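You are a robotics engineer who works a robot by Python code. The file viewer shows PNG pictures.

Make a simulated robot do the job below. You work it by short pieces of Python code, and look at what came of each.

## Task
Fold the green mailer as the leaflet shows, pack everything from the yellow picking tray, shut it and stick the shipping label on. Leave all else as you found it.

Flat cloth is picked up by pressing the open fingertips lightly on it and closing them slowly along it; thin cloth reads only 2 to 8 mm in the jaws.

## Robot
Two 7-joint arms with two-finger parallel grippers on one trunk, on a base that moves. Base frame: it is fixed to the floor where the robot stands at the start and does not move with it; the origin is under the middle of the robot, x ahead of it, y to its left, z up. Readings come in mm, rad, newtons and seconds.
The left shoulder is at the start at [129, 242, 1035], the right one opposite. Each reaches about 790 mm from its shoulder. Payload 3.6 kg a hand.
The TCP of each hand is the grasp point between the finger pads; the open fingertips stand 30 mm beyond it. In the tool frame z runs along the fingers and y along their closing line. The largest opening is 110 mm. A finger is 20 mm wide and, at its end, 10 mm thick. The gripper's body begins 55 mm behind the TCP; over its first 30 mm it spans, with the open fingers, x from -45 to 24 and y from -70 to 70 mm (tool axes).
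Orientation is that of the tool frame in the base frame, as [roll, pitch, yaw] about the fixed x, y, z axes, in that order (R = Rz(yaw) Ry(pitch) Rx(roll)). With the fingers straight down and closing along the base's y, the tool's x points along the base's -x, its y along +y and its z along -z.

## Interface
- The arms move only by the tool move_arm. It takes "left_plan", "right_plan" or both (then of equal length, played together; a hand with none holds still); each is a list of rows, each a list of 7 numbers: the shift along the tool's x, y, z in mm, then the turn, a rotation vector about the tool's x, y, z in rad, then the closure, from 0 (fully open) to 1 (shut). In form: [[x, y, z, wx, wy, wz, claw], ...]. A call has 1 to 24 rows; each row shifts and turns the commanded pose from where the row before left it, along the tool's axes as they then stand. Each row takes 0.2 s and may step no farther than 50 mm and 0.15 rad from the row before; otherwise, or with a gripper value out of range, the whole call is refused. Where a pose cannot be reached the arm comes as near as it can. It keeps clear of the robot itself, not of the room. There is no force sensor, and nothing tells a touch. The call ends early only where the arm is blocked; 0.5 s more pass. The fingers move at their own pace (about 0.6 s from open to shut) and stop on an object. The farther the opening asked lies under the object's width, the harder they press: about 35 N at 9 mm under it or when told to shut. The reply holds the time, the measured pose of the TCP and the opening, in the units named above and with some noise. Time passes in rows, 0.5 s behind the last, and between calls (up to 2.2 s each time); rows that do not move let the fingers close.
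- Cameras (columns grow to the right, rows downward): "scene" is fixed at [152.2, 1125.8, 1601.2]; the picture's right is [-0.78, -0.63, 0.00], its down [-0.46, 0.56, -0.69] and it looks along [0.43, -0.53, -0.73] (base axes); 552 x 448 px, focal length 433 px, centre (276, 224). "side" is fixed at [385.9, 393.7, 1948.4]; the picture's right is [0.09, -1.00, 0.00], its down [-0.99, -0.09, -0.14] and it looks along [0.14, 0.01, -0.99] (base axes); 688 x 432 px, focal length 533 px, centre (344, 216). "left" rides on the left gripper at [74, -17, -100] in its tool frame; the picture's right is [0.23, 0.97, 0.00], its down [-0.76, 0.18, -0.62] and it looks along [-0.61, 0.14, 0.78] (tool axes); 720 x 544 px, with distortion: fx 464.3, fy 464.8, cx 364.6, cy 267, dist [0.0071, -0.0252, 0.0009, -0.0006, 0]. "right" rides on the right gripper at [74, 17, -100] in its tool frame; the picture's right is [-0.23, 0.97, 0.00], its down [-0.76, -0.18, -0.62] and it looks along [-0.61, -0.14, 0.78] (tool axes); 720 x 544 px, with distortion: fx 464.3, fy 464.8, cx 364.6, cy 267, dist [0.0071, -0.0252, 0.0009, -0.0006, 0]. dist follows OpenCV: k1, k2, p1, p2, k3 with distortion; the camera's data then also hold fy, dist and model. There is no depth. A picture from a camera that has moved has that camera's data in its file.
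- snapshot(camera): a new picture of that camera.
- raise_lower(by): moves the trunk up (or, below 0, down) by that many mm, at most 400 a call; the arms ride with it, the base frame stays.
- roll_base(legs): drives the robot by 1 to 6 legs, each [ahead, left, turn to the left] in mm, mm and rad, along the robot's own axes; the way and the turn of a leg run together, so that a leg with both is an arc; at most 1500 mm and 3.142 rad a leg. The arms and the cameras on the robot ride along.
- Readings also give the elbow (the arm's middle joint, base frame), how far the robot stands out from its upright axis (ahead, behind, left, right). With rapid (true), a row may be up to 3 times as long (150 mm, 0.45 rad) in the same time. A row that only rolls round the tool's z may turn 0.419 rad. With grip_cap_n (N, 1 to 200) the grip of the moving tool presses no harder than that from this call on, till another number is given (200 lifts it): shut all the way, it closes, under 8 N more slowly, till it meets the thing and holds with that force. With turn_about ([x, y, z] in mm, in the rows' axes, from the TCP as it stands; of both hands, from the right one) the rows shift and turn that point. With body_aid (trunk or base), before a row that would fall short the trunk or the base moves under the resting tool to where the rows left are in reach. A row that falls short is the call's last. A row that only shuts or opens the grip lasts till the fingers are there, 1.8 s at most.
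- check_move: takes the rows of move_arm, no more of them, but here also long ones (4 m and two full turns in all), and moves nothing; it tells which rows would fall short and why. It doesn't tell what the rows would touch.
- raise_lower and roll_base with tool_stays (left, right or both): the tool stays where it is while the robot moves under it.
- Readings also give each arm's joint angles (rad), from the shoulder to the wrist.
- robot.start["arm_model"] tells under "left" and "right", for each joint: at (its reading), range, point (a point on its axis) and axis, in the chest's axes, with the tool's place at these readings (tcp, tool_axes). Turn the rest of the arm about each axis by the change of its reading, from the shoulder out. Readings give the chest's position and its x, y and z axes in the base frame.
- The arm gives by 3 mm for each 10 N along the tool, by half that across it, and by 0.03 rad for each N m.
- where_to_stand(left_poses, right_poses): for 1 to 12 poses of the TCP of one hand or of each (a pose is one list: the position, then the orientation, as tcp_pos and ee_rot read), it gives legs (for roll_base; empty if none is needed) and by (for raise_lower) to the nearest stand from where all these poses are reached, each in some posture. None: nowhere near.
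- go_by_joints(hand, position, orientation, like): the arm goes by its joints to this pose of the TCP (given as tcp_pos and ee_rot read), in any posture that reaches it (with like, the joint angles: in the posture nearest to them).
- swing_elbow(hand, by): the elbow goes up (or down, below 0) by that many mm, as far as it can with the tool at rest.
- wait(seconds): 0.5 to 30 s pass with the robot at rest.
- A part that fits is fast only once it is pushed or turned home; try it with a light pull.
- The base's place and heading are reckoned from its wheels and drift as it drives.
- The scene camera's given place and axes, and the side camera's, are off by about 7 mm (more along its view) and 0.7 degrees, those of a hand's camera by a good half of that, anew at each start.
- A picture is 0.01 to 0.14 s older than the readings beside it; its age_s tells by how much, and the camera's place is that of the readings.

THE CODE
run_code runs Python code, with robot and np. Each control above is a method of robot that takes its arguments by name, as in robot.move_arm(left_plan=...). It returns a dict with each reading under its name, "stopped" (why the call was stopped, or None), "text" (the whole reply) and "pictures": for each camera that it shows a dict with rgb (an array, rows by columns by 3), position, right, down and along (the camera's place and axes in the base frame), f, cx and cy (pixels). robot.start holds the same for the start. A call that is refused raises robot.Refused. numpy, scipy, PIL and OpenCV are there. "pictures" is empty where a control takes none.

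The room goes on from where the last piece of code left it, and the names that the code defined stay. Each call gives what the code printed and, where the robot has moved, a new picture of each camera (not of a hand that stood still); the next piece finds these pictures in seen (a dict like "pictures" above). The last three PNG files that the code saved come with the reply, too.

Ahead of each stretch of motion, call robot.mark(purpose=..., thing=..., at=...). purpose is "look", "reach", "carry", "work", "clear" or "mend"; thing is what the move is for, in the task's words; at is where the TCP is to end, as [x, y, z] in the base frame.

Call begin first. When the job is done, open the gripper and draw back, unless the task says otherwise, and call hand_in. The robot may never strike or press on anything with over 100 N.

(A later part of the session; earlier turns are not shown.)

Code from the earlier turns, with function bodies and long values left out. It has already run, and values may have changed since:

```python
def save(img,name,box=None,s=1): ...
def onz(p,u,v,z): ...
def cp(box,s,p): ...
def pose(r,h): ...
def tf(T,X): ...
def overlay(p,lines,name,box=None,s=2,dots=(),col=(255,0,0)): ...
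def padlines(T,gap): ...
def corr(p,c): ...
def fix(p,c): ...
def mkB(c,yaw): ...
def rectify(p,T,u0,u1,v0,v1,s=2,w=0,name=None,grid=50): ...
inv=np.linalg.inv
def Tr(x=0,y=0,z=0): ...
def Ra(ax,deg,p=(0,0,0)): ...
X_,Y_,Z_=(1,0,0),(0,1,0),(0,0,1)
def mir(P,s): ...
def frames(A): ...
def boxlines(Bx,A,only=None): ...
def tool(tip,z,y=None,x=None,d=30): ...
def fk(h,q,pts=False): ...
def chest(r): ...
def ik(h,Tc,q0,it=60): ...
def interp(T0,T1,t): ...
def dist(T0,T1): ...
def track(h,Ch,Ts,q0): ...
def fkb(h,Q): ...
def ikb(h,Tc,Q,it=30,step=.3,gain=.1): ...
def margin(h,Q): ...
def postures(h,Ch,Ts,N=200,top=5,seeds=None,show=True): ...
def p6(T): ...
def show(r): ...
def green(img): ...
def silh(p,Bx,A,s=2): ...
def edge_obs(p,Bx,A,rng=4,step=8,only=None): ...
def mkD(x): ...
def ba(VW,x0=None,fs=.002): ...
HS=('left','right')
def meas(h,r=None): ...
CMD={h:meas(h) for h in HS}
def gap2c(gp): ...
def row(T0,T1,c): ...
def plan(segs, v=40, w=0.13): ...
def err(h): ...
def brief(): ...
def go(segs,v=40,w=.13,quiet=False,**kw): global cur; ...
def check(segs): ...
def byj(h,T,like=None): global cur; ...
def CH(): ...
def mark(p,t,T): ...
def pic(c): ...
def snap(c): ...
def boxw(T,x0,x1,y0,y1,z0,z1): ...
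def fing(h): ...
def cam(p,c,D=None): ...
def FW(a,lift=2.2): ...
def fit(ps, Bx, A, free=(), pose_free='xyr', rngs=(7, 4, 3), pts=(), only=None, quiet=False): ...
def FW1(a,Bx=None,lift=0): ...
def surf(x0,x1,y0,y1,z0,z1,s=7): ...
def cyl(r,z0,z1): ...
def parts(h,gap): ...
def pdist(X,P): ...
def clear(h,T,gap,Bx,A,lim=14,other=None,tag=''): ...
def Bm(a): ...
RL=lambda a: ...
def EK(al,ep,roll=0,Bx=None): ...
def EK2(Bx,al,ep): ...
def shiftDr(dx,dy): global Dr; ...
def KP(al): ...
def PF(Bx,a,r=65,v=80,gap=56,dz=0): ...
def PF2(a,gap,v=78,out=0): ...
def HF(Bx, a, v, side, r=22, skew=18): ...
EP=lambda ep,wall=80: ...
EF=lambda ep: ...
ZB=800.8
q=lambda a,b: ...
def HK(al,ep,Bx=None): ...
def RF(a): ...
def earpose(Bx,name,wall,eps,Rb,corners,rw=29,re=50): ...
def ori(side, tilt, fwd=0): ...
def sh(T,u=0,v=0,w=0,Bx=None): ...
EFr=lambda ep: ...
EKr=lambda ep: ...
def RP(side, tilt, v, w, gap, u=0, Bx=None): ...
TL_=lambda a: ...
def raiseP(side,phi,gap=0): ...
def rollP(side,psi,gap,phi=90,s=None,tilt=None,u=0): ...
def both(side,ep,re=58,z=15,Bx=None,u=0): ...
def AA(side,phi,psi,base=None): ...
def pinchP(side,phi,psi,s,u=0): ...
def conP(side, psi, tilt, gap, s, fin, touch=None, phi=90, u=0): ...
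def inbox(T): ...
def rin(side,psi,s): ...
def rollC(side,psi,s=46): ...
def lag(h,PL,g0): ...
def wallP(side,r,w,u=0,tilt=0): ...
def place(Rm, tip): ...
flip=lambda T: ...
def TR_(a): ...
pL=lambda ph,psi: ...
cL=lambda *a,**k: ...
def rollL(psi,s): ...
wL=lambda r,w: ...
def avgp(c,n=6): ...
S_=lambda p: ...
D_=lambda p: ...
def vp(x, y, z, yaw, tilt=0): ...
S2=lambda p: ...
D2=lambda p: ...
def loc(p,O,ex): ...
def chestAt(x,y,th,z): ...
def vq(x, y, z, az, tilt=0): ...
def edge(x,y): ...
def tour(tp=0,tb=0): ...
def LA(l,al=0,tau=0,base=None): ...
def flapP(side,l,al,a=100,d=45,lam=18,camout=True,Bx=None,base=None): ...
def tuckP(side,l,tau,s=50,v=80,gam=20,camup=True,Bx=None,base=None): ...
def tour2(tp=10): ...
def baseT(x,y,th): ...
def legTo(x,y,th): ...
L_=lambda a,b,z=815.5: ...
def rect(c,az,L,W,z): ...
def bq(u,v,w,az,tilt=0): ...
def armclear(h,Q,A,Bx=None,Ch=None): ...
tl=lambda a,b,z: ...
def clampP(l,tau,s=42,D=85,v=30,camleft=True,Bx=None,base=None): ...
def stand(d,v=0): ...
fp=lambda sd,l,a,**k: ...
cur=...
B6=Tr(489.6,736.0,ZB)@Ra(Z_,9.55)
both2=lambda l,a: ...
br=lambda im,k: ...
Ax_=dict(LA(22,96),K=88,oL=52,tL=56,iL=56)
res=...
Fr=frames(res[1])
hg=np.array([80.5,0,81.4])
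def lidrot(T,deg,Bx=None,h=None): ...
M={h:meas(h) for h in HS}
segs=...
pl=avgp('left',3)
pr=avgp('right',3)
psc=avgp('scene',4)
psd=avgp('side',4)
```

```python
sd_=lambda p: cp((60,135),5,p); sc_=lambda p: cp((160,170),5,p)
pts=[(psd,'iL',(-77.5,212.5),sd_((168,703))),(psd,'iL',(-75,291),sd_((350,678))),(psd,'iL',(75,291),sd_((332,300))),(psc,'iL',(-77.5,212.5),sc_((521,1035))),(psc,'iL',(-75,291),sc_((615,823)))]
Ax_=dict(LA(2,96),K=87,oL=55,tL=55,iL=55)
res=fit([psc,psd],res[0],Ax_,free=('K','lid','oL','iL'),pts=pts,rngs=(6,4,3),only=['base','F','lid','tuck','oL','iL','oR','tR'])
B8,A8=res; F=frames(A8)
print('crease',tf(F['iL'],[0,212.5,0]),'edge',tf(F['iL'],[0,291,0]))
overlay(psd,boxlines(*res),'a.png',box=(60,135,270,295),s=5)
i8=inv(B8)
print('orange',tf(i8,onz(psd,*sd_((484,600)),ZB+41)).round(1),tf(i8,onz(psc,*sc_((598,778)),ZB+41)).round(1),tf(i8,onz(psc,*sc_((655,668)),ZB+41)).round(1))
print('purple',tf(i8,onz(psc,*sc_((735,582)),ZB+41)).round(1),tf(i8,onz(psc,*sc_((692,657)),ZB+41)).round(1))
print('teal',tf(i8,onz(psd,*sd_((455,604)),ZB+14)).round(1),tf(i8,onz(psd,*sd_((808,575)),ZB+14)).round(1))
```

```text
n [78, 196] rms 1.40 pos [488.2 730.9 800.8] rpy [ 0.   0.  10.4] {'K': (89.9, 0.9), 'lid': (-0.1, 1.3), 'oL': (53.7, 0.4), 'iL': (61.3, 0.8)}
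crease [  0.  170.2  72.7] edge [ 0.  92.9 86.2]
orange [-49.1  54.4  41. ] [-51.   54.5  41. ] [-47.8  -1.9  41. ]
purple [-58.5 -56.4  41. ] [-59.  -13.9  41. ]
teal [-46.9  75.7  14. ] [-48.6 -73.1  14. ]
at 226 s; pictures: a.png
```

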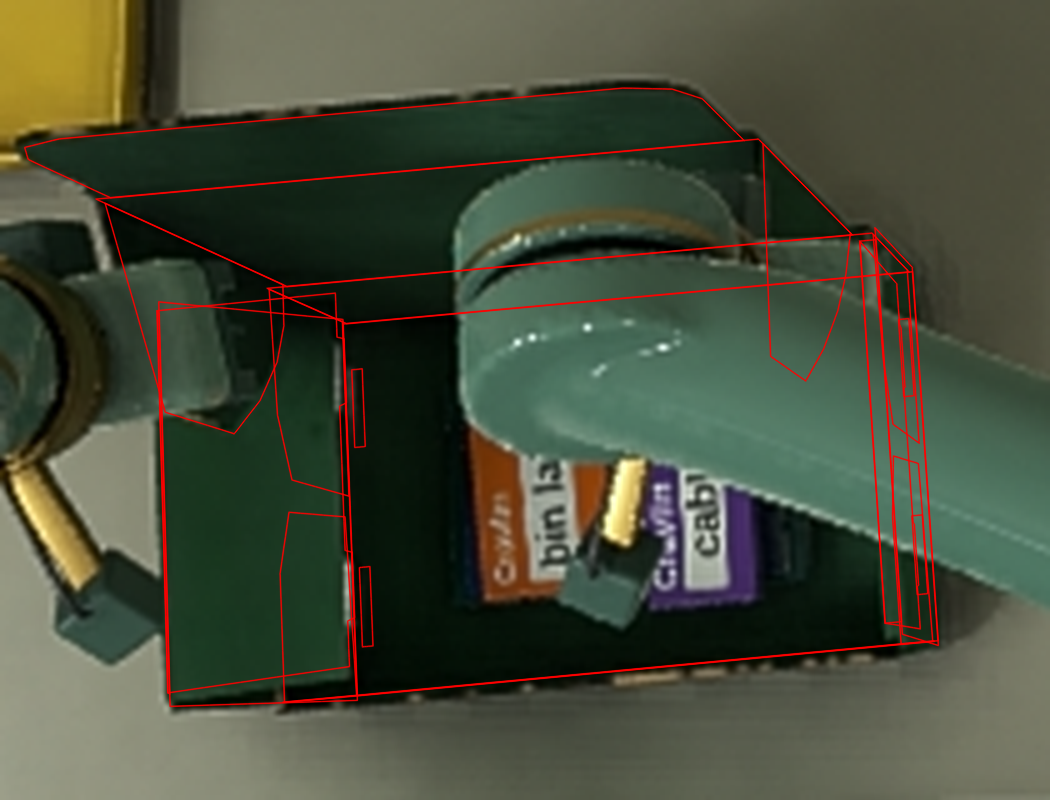

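```python
B6=Tr(487.5,732.3,ZB)@Ra(Z_,9.7)
def wP(side,r,w,u=0,tilt=0,fwd=0):
    Rb=ori(side,tilt,fwd); T=np.eye(4); T[:3,:3]=Rb; T[:3,3]=np.array([u,side*r,w])-30*Rb[:,2]; return B6@T
print(np.round(ori(-1,0,25),2))
Af=dict(LA(10,48),K=88,oL=54,tL=55,iL=61)
up={h:sh(CMD[h]@Tr(0,0,-46),v=sd*12) for h,sd in (('left',1),('right',-1))}
mid={'left':wP(1,95,178,-45,-6,12),'right':wP(-1,126,180,-50,0,20)}
end={'left':wP(1,68,108,-18,-12,12),'right':wP(-1,130.5,93,-6,0,25)}
for h in HS:
    for a,b in ((up[h],mid[h]),(mid[h],end[h])):
        for f in (.33,.66,1): T=interp(a,b,f); clear(h,T,20,B6,Af,18,None,h+str(inbox(T)))
for T in (wP(1,89,8,-5,-12,12),wP(1,64,8,-5,-12,12)): clear('left',T,0,B6,Af,18,(wP(-1,122.4,25,-6,0,25),9),'push')
clear('right',wP(-1,122.4,25,-6,0,25),9,B6,Af,18,None,'hold')
```

```text
[[-0.9  0.   0.4]
 [ 0.   1.   0. ]
 [-0.4  0.  -0.9]]
left[  4.9 112.2 213.8] body/tuck 17
left[-19.7 103.7 196.2] 
left[-45.  95. 178.] 
left[-36.1  86.1 154.9] 
left[-27.2  77.2 131.8] 
left[-18.  68. 108.] 
right[   2.6 -121.   214.1] 
right[ -23.3 -123.5  197.3] 
right[ -50. -126.  180.] 
right[ -35.5 -127.5  151.3] 
right[ -21.  -129.   122.6] 
right[  -6.  -130.5   93. ] f+/eFR 17, f+/oR 7, f+/tR 6, f+/iR 6
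push f+/table 7, f+/base 6, f+/iL 2, f-/table 5, f-/base 4, f-/iL 17, body/eFL 16, body/iL 2, hands 49
push f+/table 7, f+/base 6, f-/table 5, f-/base 4, body/iL 6, hands 26
hold f+/eFR 4, f+/eKR 5, f+/oR 6, f+/tR 0, f+/iR 1, f-/eFR 5, f-/eKR 5, f-/oR 3, f-/tR 3, f-/iR 10, body/eFR 14, body/oR 9, body/tR 9, body/iR 10
at 226 s; pictures: none, as the robot has not moved
```

```python
end['left']=wP(1,68,108,-18,-12,8)
mark('mend','side walls of the green mailer',end['right'])
go([{'lg':22,'rg':22,'n':1},dict(up,n=2),dict(mid,lg=0,rg=20),dict(end)],v=40,w=.14)
pl=avgp('left',3); pr=avgp('right',3); psc=avgp('scene',4); psd=avgp('side',4)
overlay(dict(pl,rgb=br(pl['rgb'],1.8)),boxlines(B6,Af)+fing('left'),'c.png',s=1.5)
overlay(dict(pr,rgb=br(pr['rgb'],1.8)),boxlines(B6,Af)+fing('right'),'b.png',s=1.5)
overlay(psd,boxlines(B6,Af),'a.png',box=(60,135,290,305),s=5)
```

```text
rows 9
t 228.5 stopped: None chest z 1198.3
  left [453.4 788.1 936.2] err [-1.8 -1.4 -1.7] [ 0.1  0.  -0.1] gap 0.0 q [1.56, 0.25, -1.63, 1.6, 1.93, -2.04, 2.03] elb [ 300. 1008. 1150.]
  right [492.4 600.5 921. ] err [1.3 0.  0. ] [ 0.  -0.1 -0.1] gap 19.5 q [1.38, 0.65, -1.52, 1.98, 1.37, -1.72, 1.89] elb [ 358.  308. 1113.]
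at 229 s; pictures: scene, right, left, side, c.png, b.png, a.png
```

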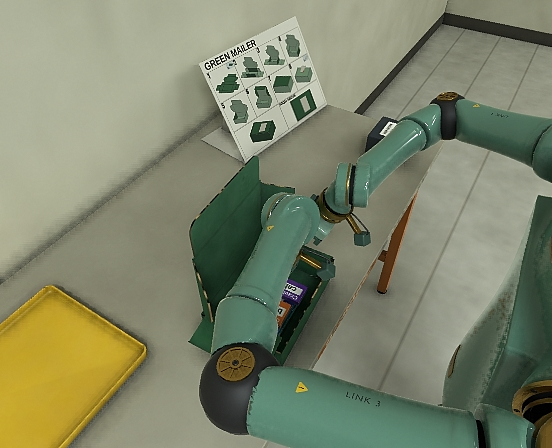

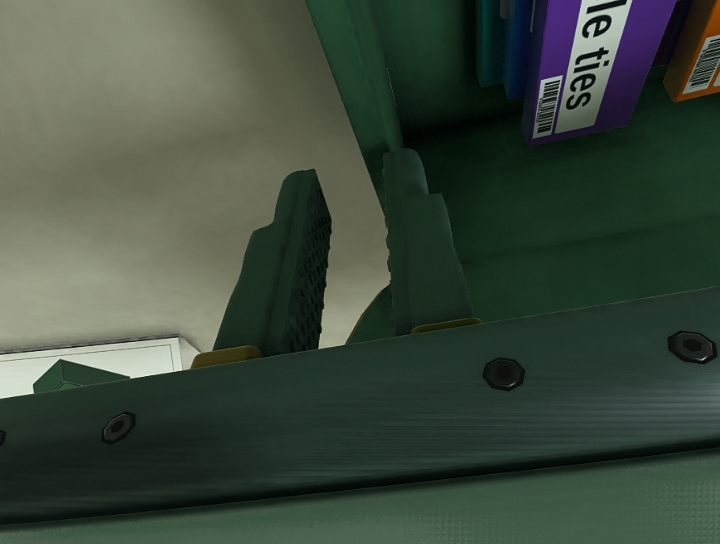

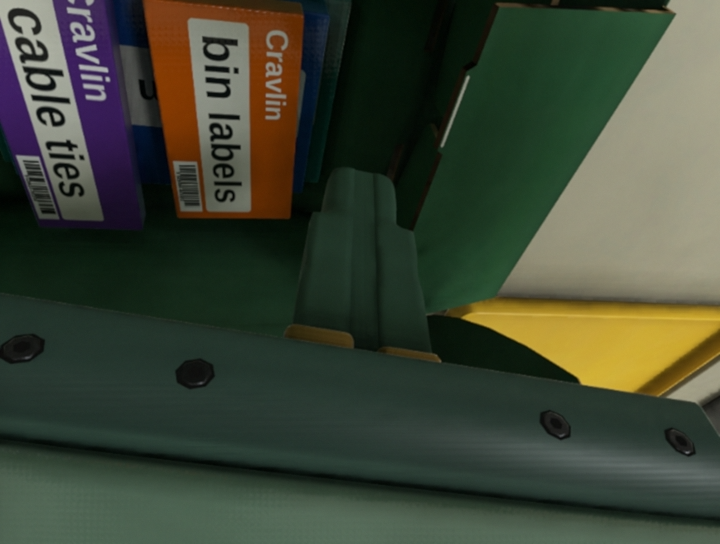

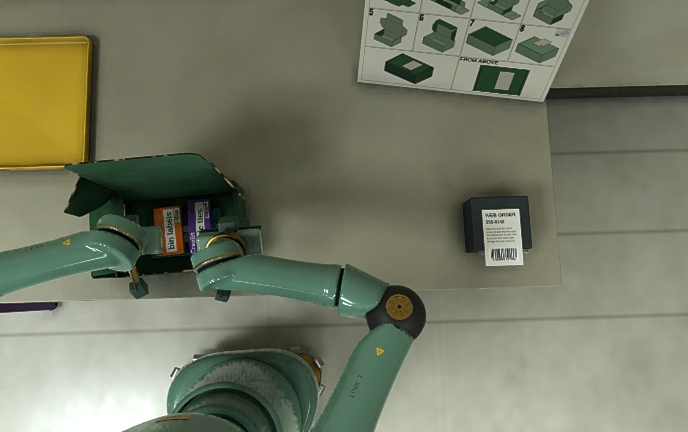

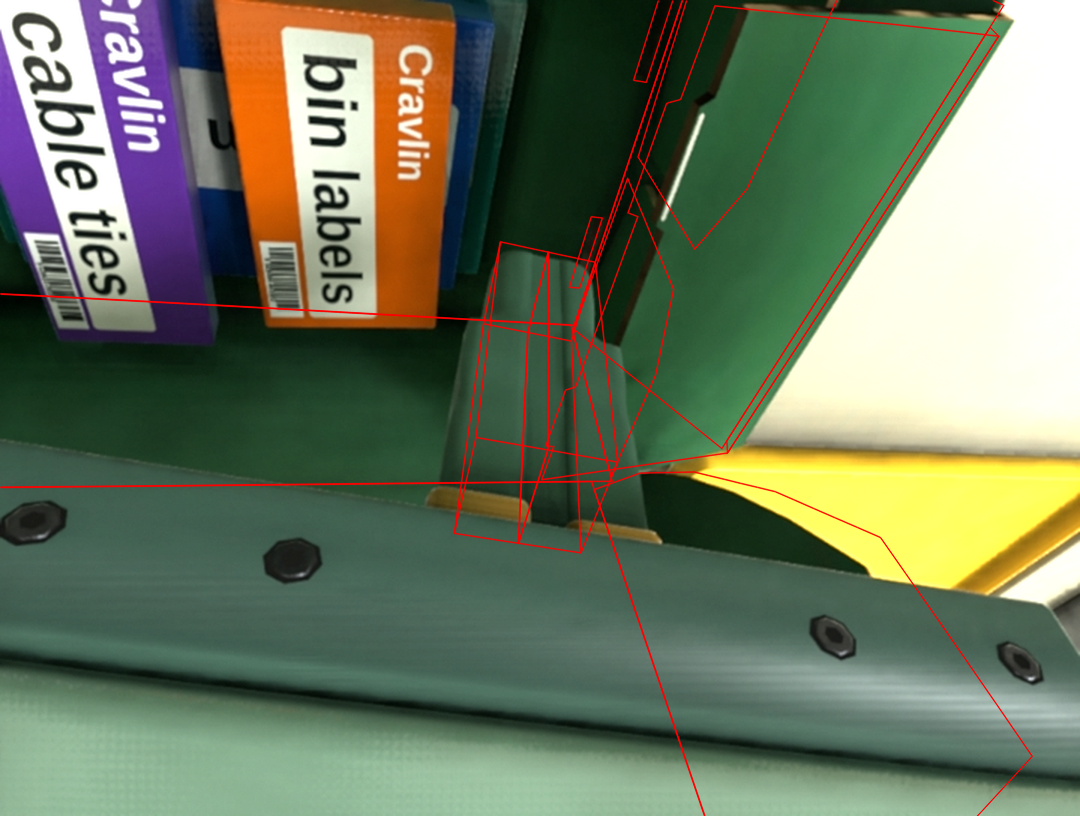

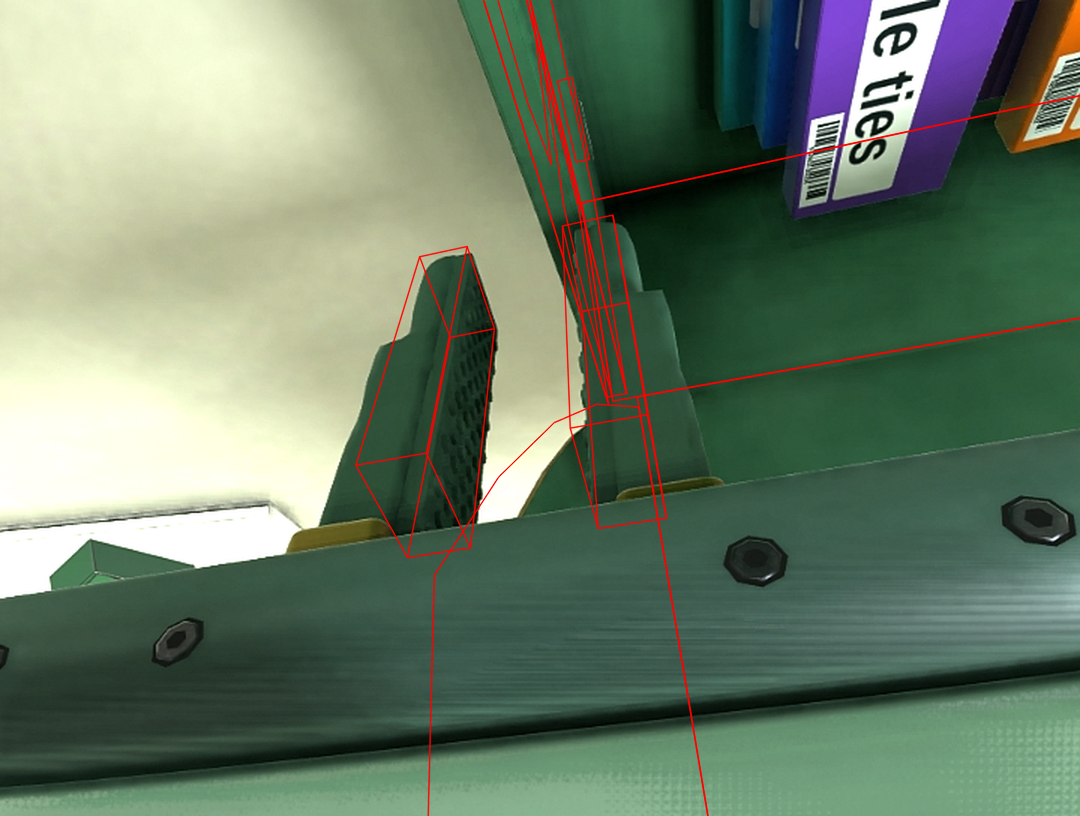

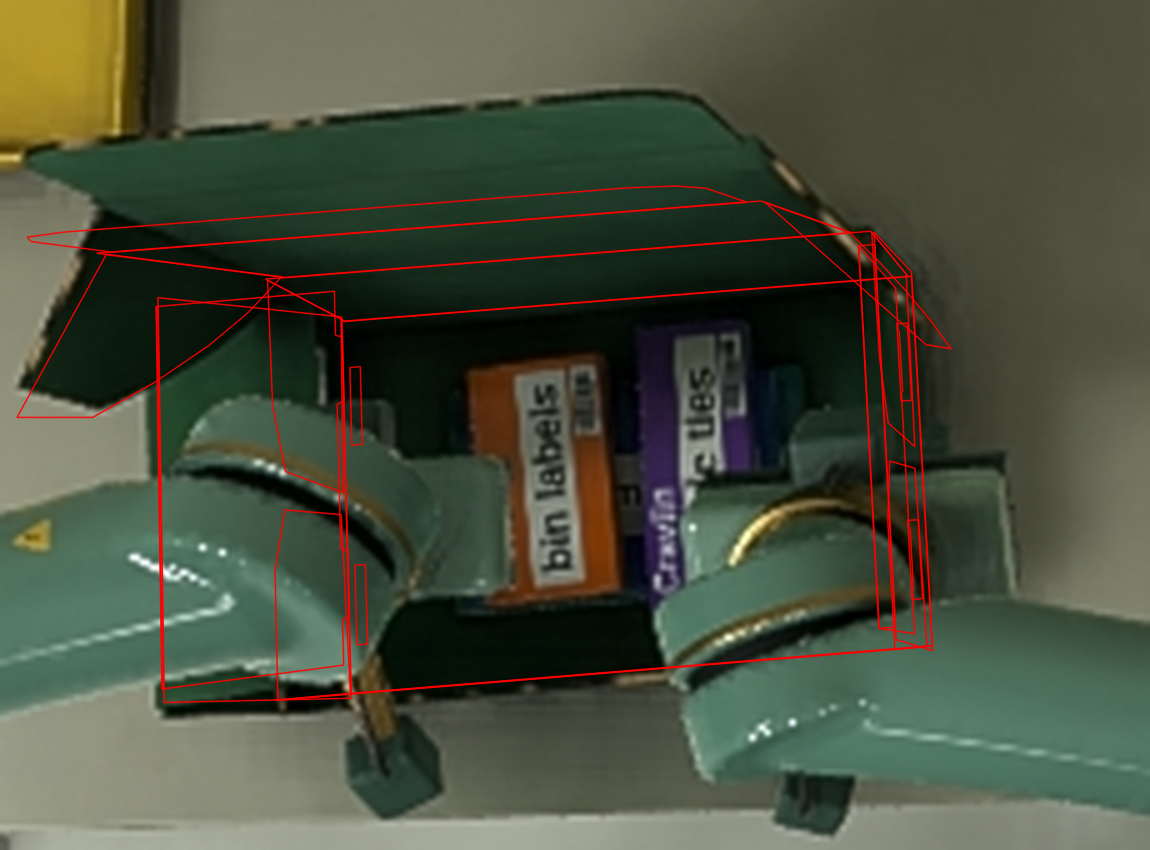

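```python
mark('work','right side wall of the green mailer',wP(-1,131.2,86,-6,0,25))
crops=[]
def shot():
    a=np.mean([snap('right')['rgb'].astype(float) for _ in range(3)],0)[0:170,340:440]; b=np.mean([snap('scene')['rgb'].astype(float) for _ in range(3)],0)
    crops.append(br(a,3.5))
shot()
for w in (82,77.5,74):
    go([{'right':wP(-1,131.2,w,-6,0,25),'n':2 if w==82 else 1}],quiet=True)
    print(w,inbox(meas('right')),np.round(meas('right')[:3,3]-CMD['right'][:3,3],1)); shot()
save(np.hstack(crops),'c.png',s=3.5)
```

```text
82 [  -5.5 -129.5   89.2] [-0.1  1.6  7.1]
77.5 [  -4.6 -130.6   87.1] [0.9 0.6 9.4]
74 [  -4.6 -130.3   86.9] [ 0.7  0.8 12.6]
at 230 s; pictures: scene, right, side, c.png
```

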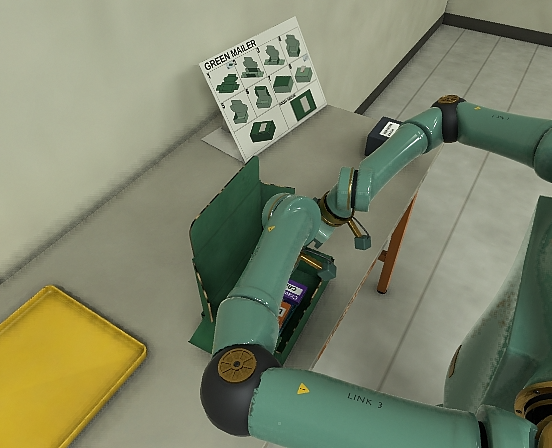

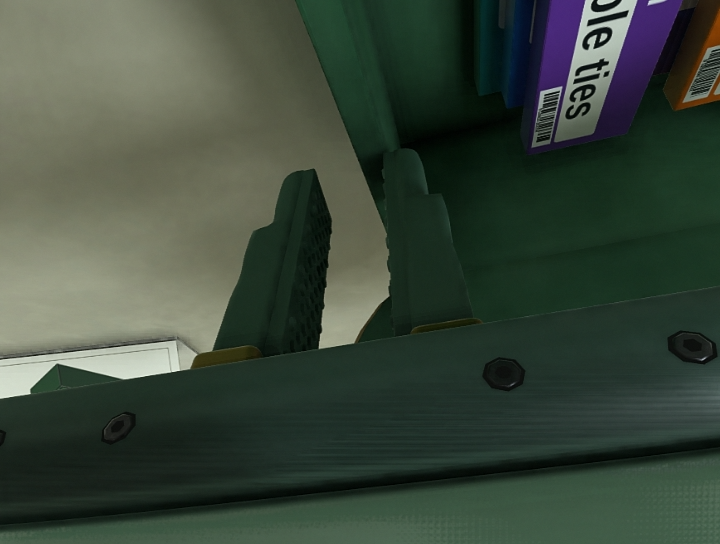

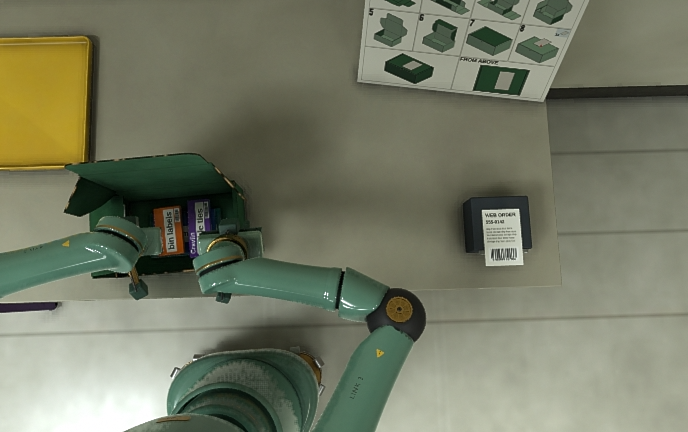

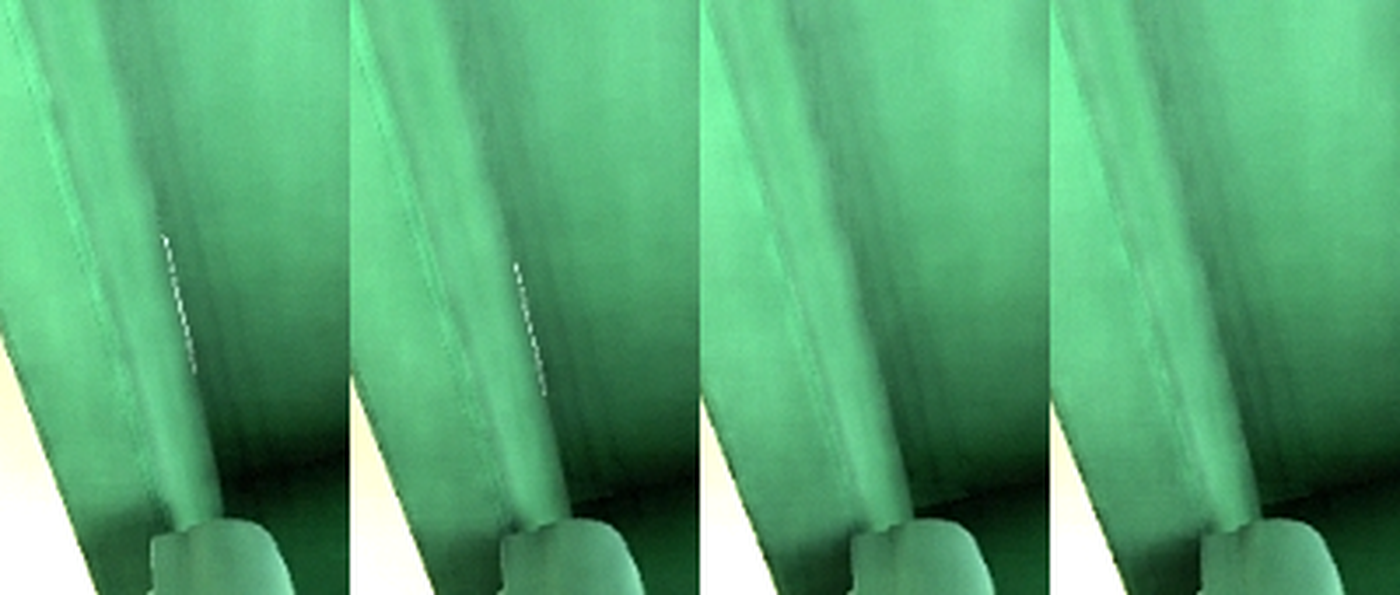

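```python
Rhold=wP(-1,122.6,27,-6,0,25)
mark('mend','cartons in the green mailer',wP(1,64,9.5,-5,-6,8))
segs=[{'right':wP(-1,130,93,-7,0,25),'left':wP(1,73,88,-15,-12,8),'n':1},{'right':wP(-1,122.6,95,-10,0,25),'left':wP(1,79,60,-12,-12,8),'n':1},
      {'right':Rhold,'left':wP(1,89.5,9.8,-5,-12,8),'n':3}]
go(segs,quiet=True)
pr=avgp('right',3); psc=avgp('scene',3)
go([{'rg':0,'n':1},{'n':1,'lg':0},{'left':wP(1,64.5,9.8,-5,-6,8),'n':4}])
pl=avgp('left',3); psd=avgp('side',4)
save(br(pr['rgb'],2.4),'b.png',box=(200,0,600,330),s=2.6)
overlay(dict(pl,rgb=br(pl['rgb'],1.8)),boxlines(B6,dict(Af,lid=3,oL=50,iL=62)),'c.png',s=1.5)
```

```text
rows 6
t 234.0 stopped: None chest z 1199.6
  left [467.2 789.6 837.5] err [-0.9 -1.6 -2.6] [ 0.2  0.1 -0.1] gap 0.0 q [1.33, 0.26, -1.6, 1.45, 1.6, -1.76, 1.79] elb [ 277. 1006. 1082.]
  right [488.7 606.8 855.3] err [-1.1 -1.5  0.3] [ 0.1 -0.   0.2] gap 9.0 q [1.24, 0.61, -1.56, 1.89, 1.17, -1.61, 1.85] elb [ 351.  320. 1074.]
at 234 s; pictures: scene, right, left, side, b.png, c.png
```

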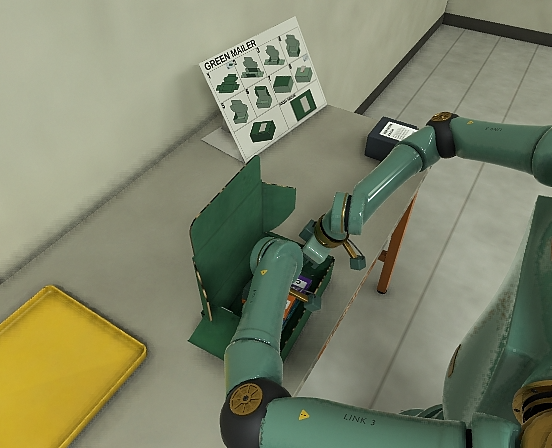

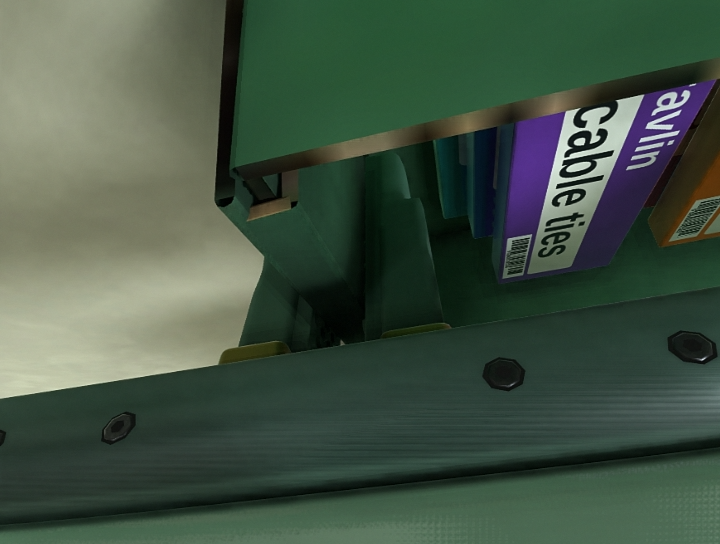

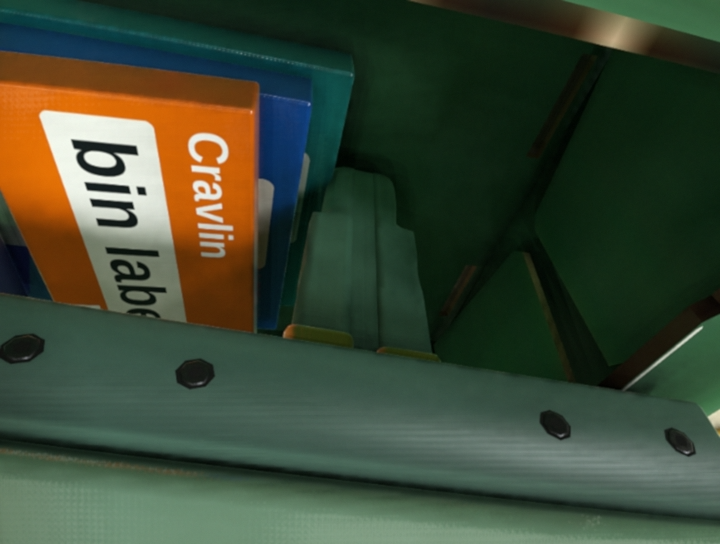

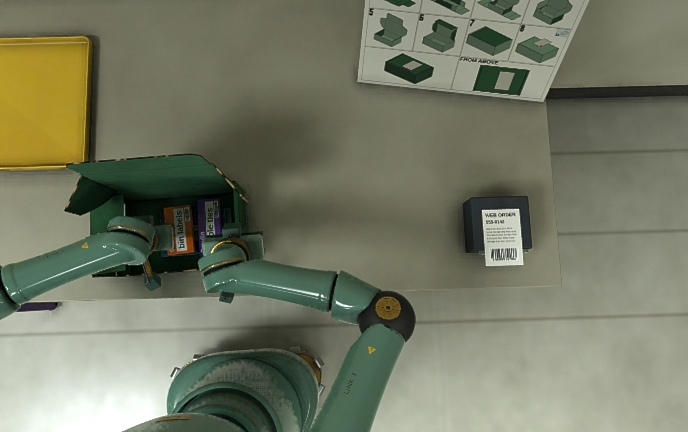

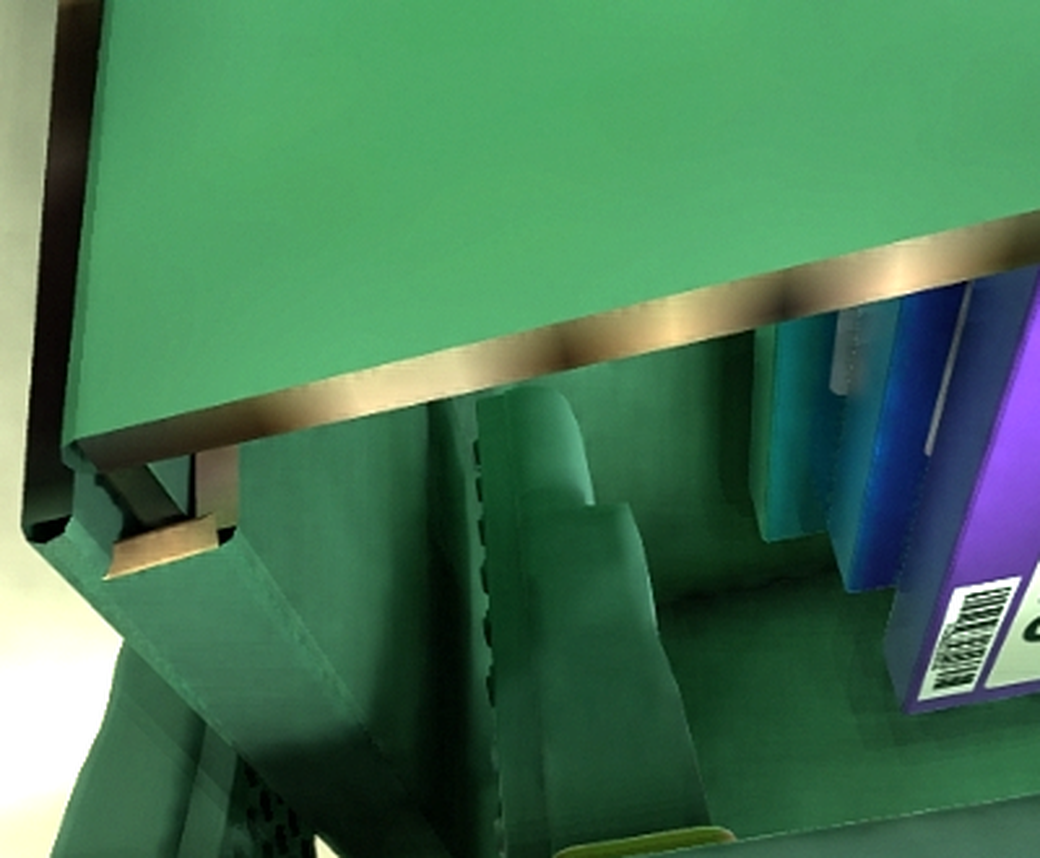

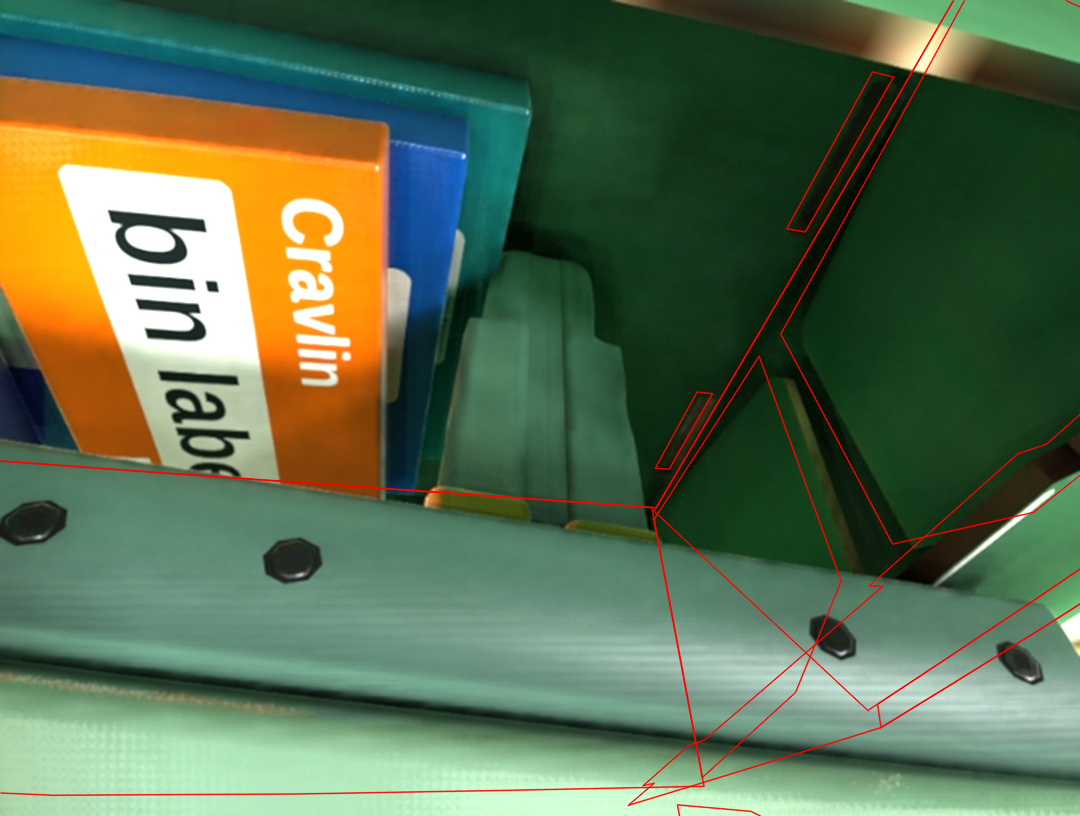

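```python
iB=inv(B6)
for nm,px,w in (('teal',(528,112),14.2),('teal2',(450,455),14.2),('blue',(466,155),27.5),('orange',(378,168),41),('orange2',(383,490),41)):
    X=tf(iB,onz(pl,px[0]/1.5-.5,px[1]/1.5-.5,ZB+w)); print(nm,X.round(1),'dist to hinge',round(float(np.hypot(119.5-X[1],81-w)),1))
Af=dict(LA(3,51),K=88,oL=50,tL=56,iL=60,eFL=83,eKL=83)
U=-30
def outP(r,w,tilt,gap,fwd=0):   # outer finger's pad tip edge at (r,w)
    Rb=ori(1,tilt,fwd); yin=-np.sign(Rb[1,1]); T=np.eye(4); T[:3,:3]=Rb; T[:3,3]=np.array([U,r,w])-Rb@np.array([0,-yin*gap/2,30]); return B6@T
cL=lambda *a,**k: conP(1,*a,u=U,**k)
def rollL(psi,s):
    ro=np.interp(psi,[102,170],[129,128]); g=float(ro-rin(1,psi,s)); return cL(psi,0,g,s,1),g
wL=lambda r,w: wP(1,r,w,U)
A_in=[(wP(1,68,60,-15,-5,8),0),(wP(1,76,104,-25,0,6),20),(wP(1,125,112,-34,14,6),60),(outP(192,78,28,72,5),72),(outP(190,56,30,72,5),72)]
A_push=[(outP(r,w,t,g,f),g) for r,w,t,g,f in ((172,56,30,72,5),(156,58,29,70,4),(142,62,26,66,3),(133,68,20,62,2),(128.5,73,13,59,1),(128.5,75,6,58,0))]
A_roll=[rollL(*a) for a in ((110,47),(120,50),(130,54),(140,59),(149,64),(156,68))]+[(wL(r,w),g) for r,w,g in ((113.5,11,29),(117,8,22),(120,8,15),(122.3,8,9))]
Rh=(Rhold,9)
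for i,(T,g) in enumerate(A_in):
    if i: clear('left',interp(A_in[i-1][0],T,.5),(g+A_in[i-1][1])/2,B6,Af,14,Rh,' half')
    clear('left',T,g,B6,Af,14,Rh,'in %s'%inbox(T))
for (T,g),ph in zip(A_push,(56,68,78,85,89,90)):
    clear('left',T,g,B6,dict(Af,oL=ph,tL=50,iL=np.interp(ph,[50,68,78,90],[66,57,52,50])),14,Rh,'push %s'%inbox(T))
for (T,g),psi in zip(A_roll[::3],(110,140,165,180)): clear('left',T,g,B6,AA(1,90,psi,Af),8,Rh,'roll %s %.0f'%(inbox(T),g))
r=check([{'left':T} for T,g in A_in+A_push[::2]+A_roll[::3]])
```

```text
teal [-46.8  53.6  14.2] dist to hinge 93.9
teal2 [44.  52.  14.2] dist to hinge 94.9
blue [-44.5  43.8  27.5] dist to hinge 92.7
orange [-47.8  32.   41. ] dist to hinge 96.2
orange2 [23.4 36.5 41. ] dist to hinge 92.1
in [-15.  68.  60.] hands 57
 half f+/iL 9, hands 67
in [-25.  76. 104.] f+/iL 14, hands 79
 half hands 116
in [-34. 125. 112.] hands 147
 half hands 163
in [-30.  160.2  94.9] hands 180
 half hands 179
in [-30.  158.8  74. ] f-/eFL 13, f-/iL 10, hands 179
push [-30.  140.8  74. ] f+/oL 8, f+/tL 8, f+/iL 13, f-/iL 5, hands 161
push [-30.  125.4  75. ] f+/oL 8, f+/tL 10, f-/iL 4, hands 147
push [-30.  112.3  76.5] f+/eFL 12, f+/oL 5, f+/tL 9, f-/iL 5, hands 134
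push [-30.  103.9  78.6] f+/eFL 3, f+/oL 3, f+/tL 7, f+/iL 13, f-/iL 7, hands 126
push [-30.   99.8  79.6] f+/eFL 0, f+/oL 4, f+/tL 6, f+/iL 11, f-/iL 7, hands 120
push [-30.   99.7  78. ] f+/eFL 0, f+/oL 5, f+/tL 6, f+/iL 11, f-/iL 3, hands 108
roll [-30.  101.2  71.4] 55 f+/eFL 0, f+/oL 5, f+/tL 5, f-/iL 1, hands 100
roll [-30.  103.4  40.4] 50 f+/eFL 0, f+/oL 5, f+/tL 5, f-/iL 1, hands 102
roll [-30.  113.5  11. ] 29 f+/eFL 0, f+/oL 4, f+/tL 5, f-/iL 0, hands 112
roll [-30.  122.3   8. ] 9 f+/eFL 0, f+/oL 3, f+/tL 4, f-/oL 6, f-/tL 1, f-/iL 1, hands 121
every row is in reach
at 234 s; pictures: scene, side
```

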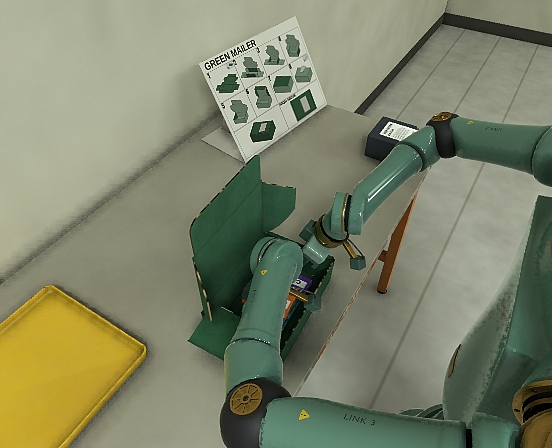

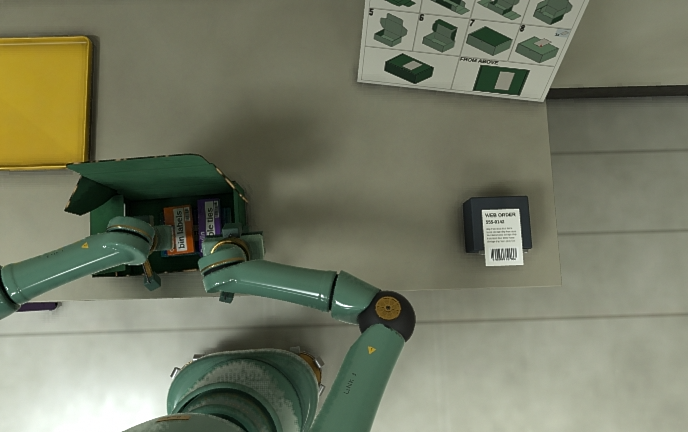

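```python
mark('mend','left side wall of the green mailer',A_push[-1][0])
segs=[{'left':A_in[0][0],'n':2},{'left':A_in[1][0],'n':1},{'left':A_in[2][0],'lg':50},{'left':A_in[3][0],'lg':72},{'left':A_in[4][0],'n':1}]+lag('left',A_push,72)
go(segs,v=40,w=.14)
pl=avgp('left',3); psd=avgp('side',3)
A1=dict(Af,oL=90,tL=52,iL=52,eFL=90,eKL=90)
overlay(dict(pl,rgb=br(pl['rgb'],1.8)),boxlines(B6,A1),'c.png',s=1.5)
overlay(psd,boxlines(B6,A1),'a.png',box=(60,135,290,305),s=5)
```

```text
rows 16
t 237.5 stopped: None chest z 1199.5
  left [440.1 829.8 905.9] err [-0.5  1.2 -2.8] [0.7 0.1 0.2] gap 59.0 q [1.4, 0.51, -1.48, 1.68, 1.87, -1.75, 1.7] elb [ 258. 1080. 1113.]
  right [490.  606.3 856.6] err [ 0.2 -2.   1.6] [ 0.9 -0.1 -0. ] gap 9.0 q [1.24, 0.62, -1.56, 1.89, 1.17, -1.59, 1.85] elb [ 350.  316. 1075.]
at 238 s; pictures: scene, left, side, c.png, a.png
```

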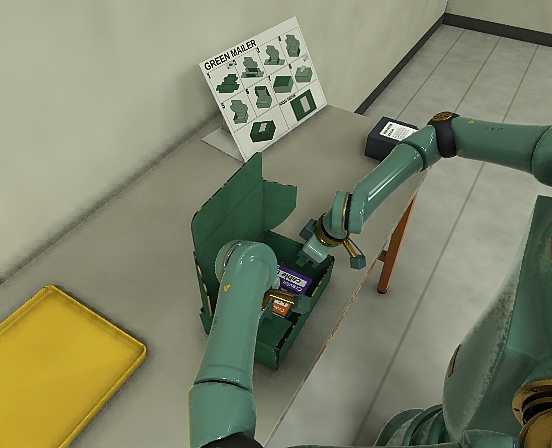

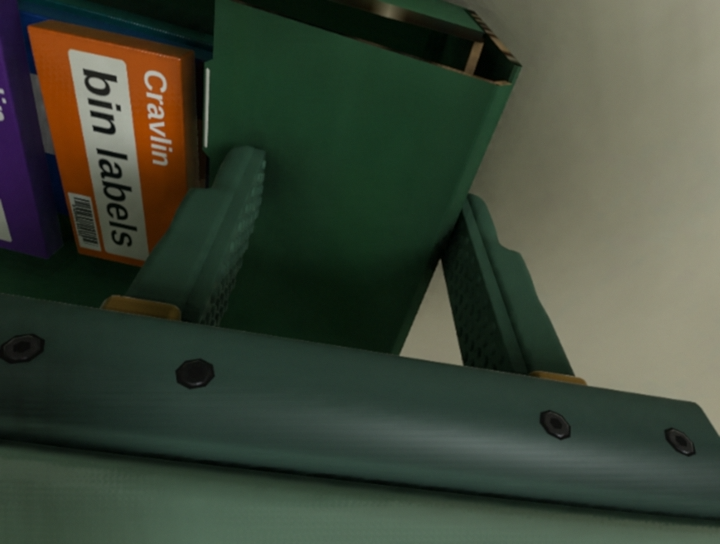

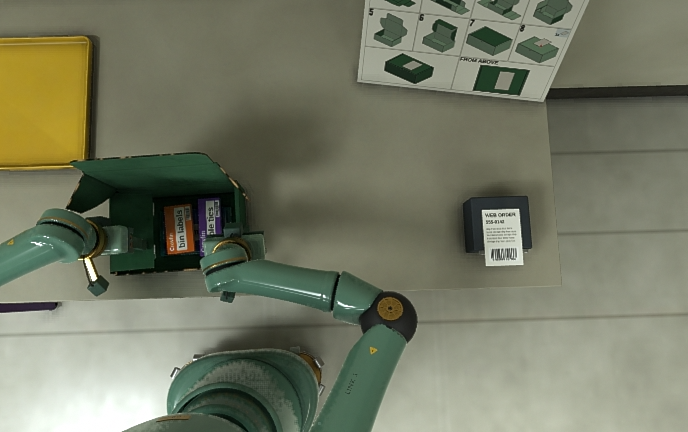

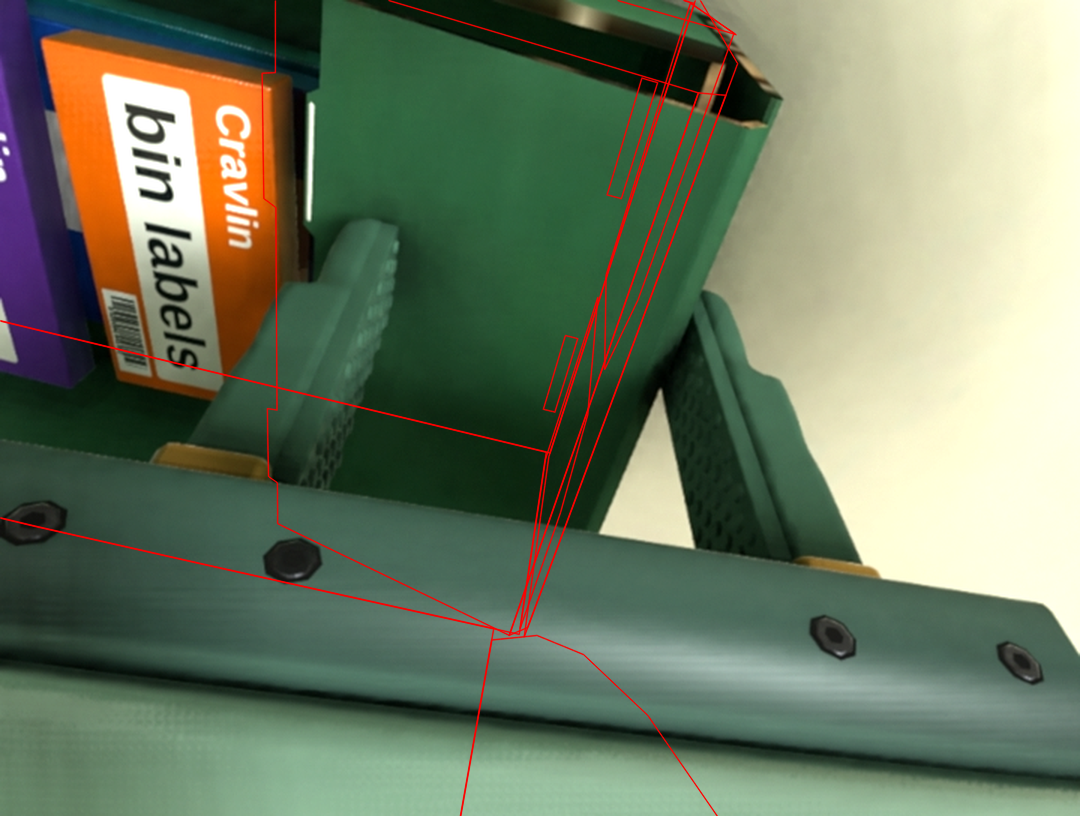

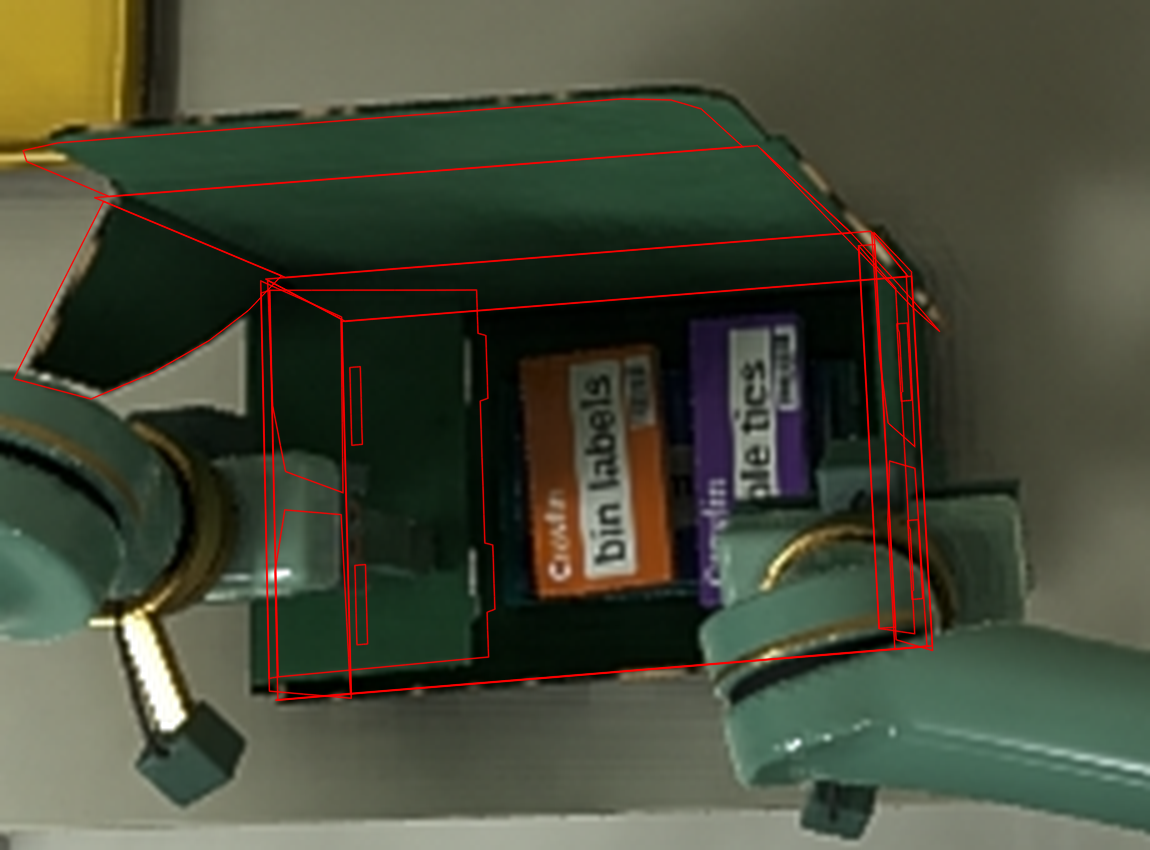

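```python
go([{'left':outP(129.5,72,14,59),'lg':59,'n':1},{'left':outP(127.5,69,22,60),'lg':60,'n':1},{'left':outP(125.5,69,22,60),'n':1}],w=.145)
pl=avgp('left',3); psd=avgp('side',3)
overlay(dict(pl,rgb=br(pl['rgb'],1.8)),boxlines(B6,A1),'c.png',s=1.5)
overlay(psd,boxlines(B6,A1),'a.png',box=(60,135,290,305),s=5)
```

```text
rows 3
t 238.6 stopped: None chest z 1199.6
  left [438.1 836.  908.6] err [-1.5  1.3 -0.3] [ 0.6  0.2 -0.3] gap 60.6 q [1.26, 0.65, -1.32, 1.73, 1.86, -1.52, 1.45] elb [ 218. 1113. 1088.]
  right [489.9 605.1 855.9] err [ 0.1 -3.2  0.9] [-0.3 -0.3  0.1] gap 9.0 q [1.25, 0.61, -1.56, 1.89, 1.17, -1.61, 1.85] elb [ 349.  316. 1076.]
at 239 s; pictures: scene, left, side, c.png, a.png
```

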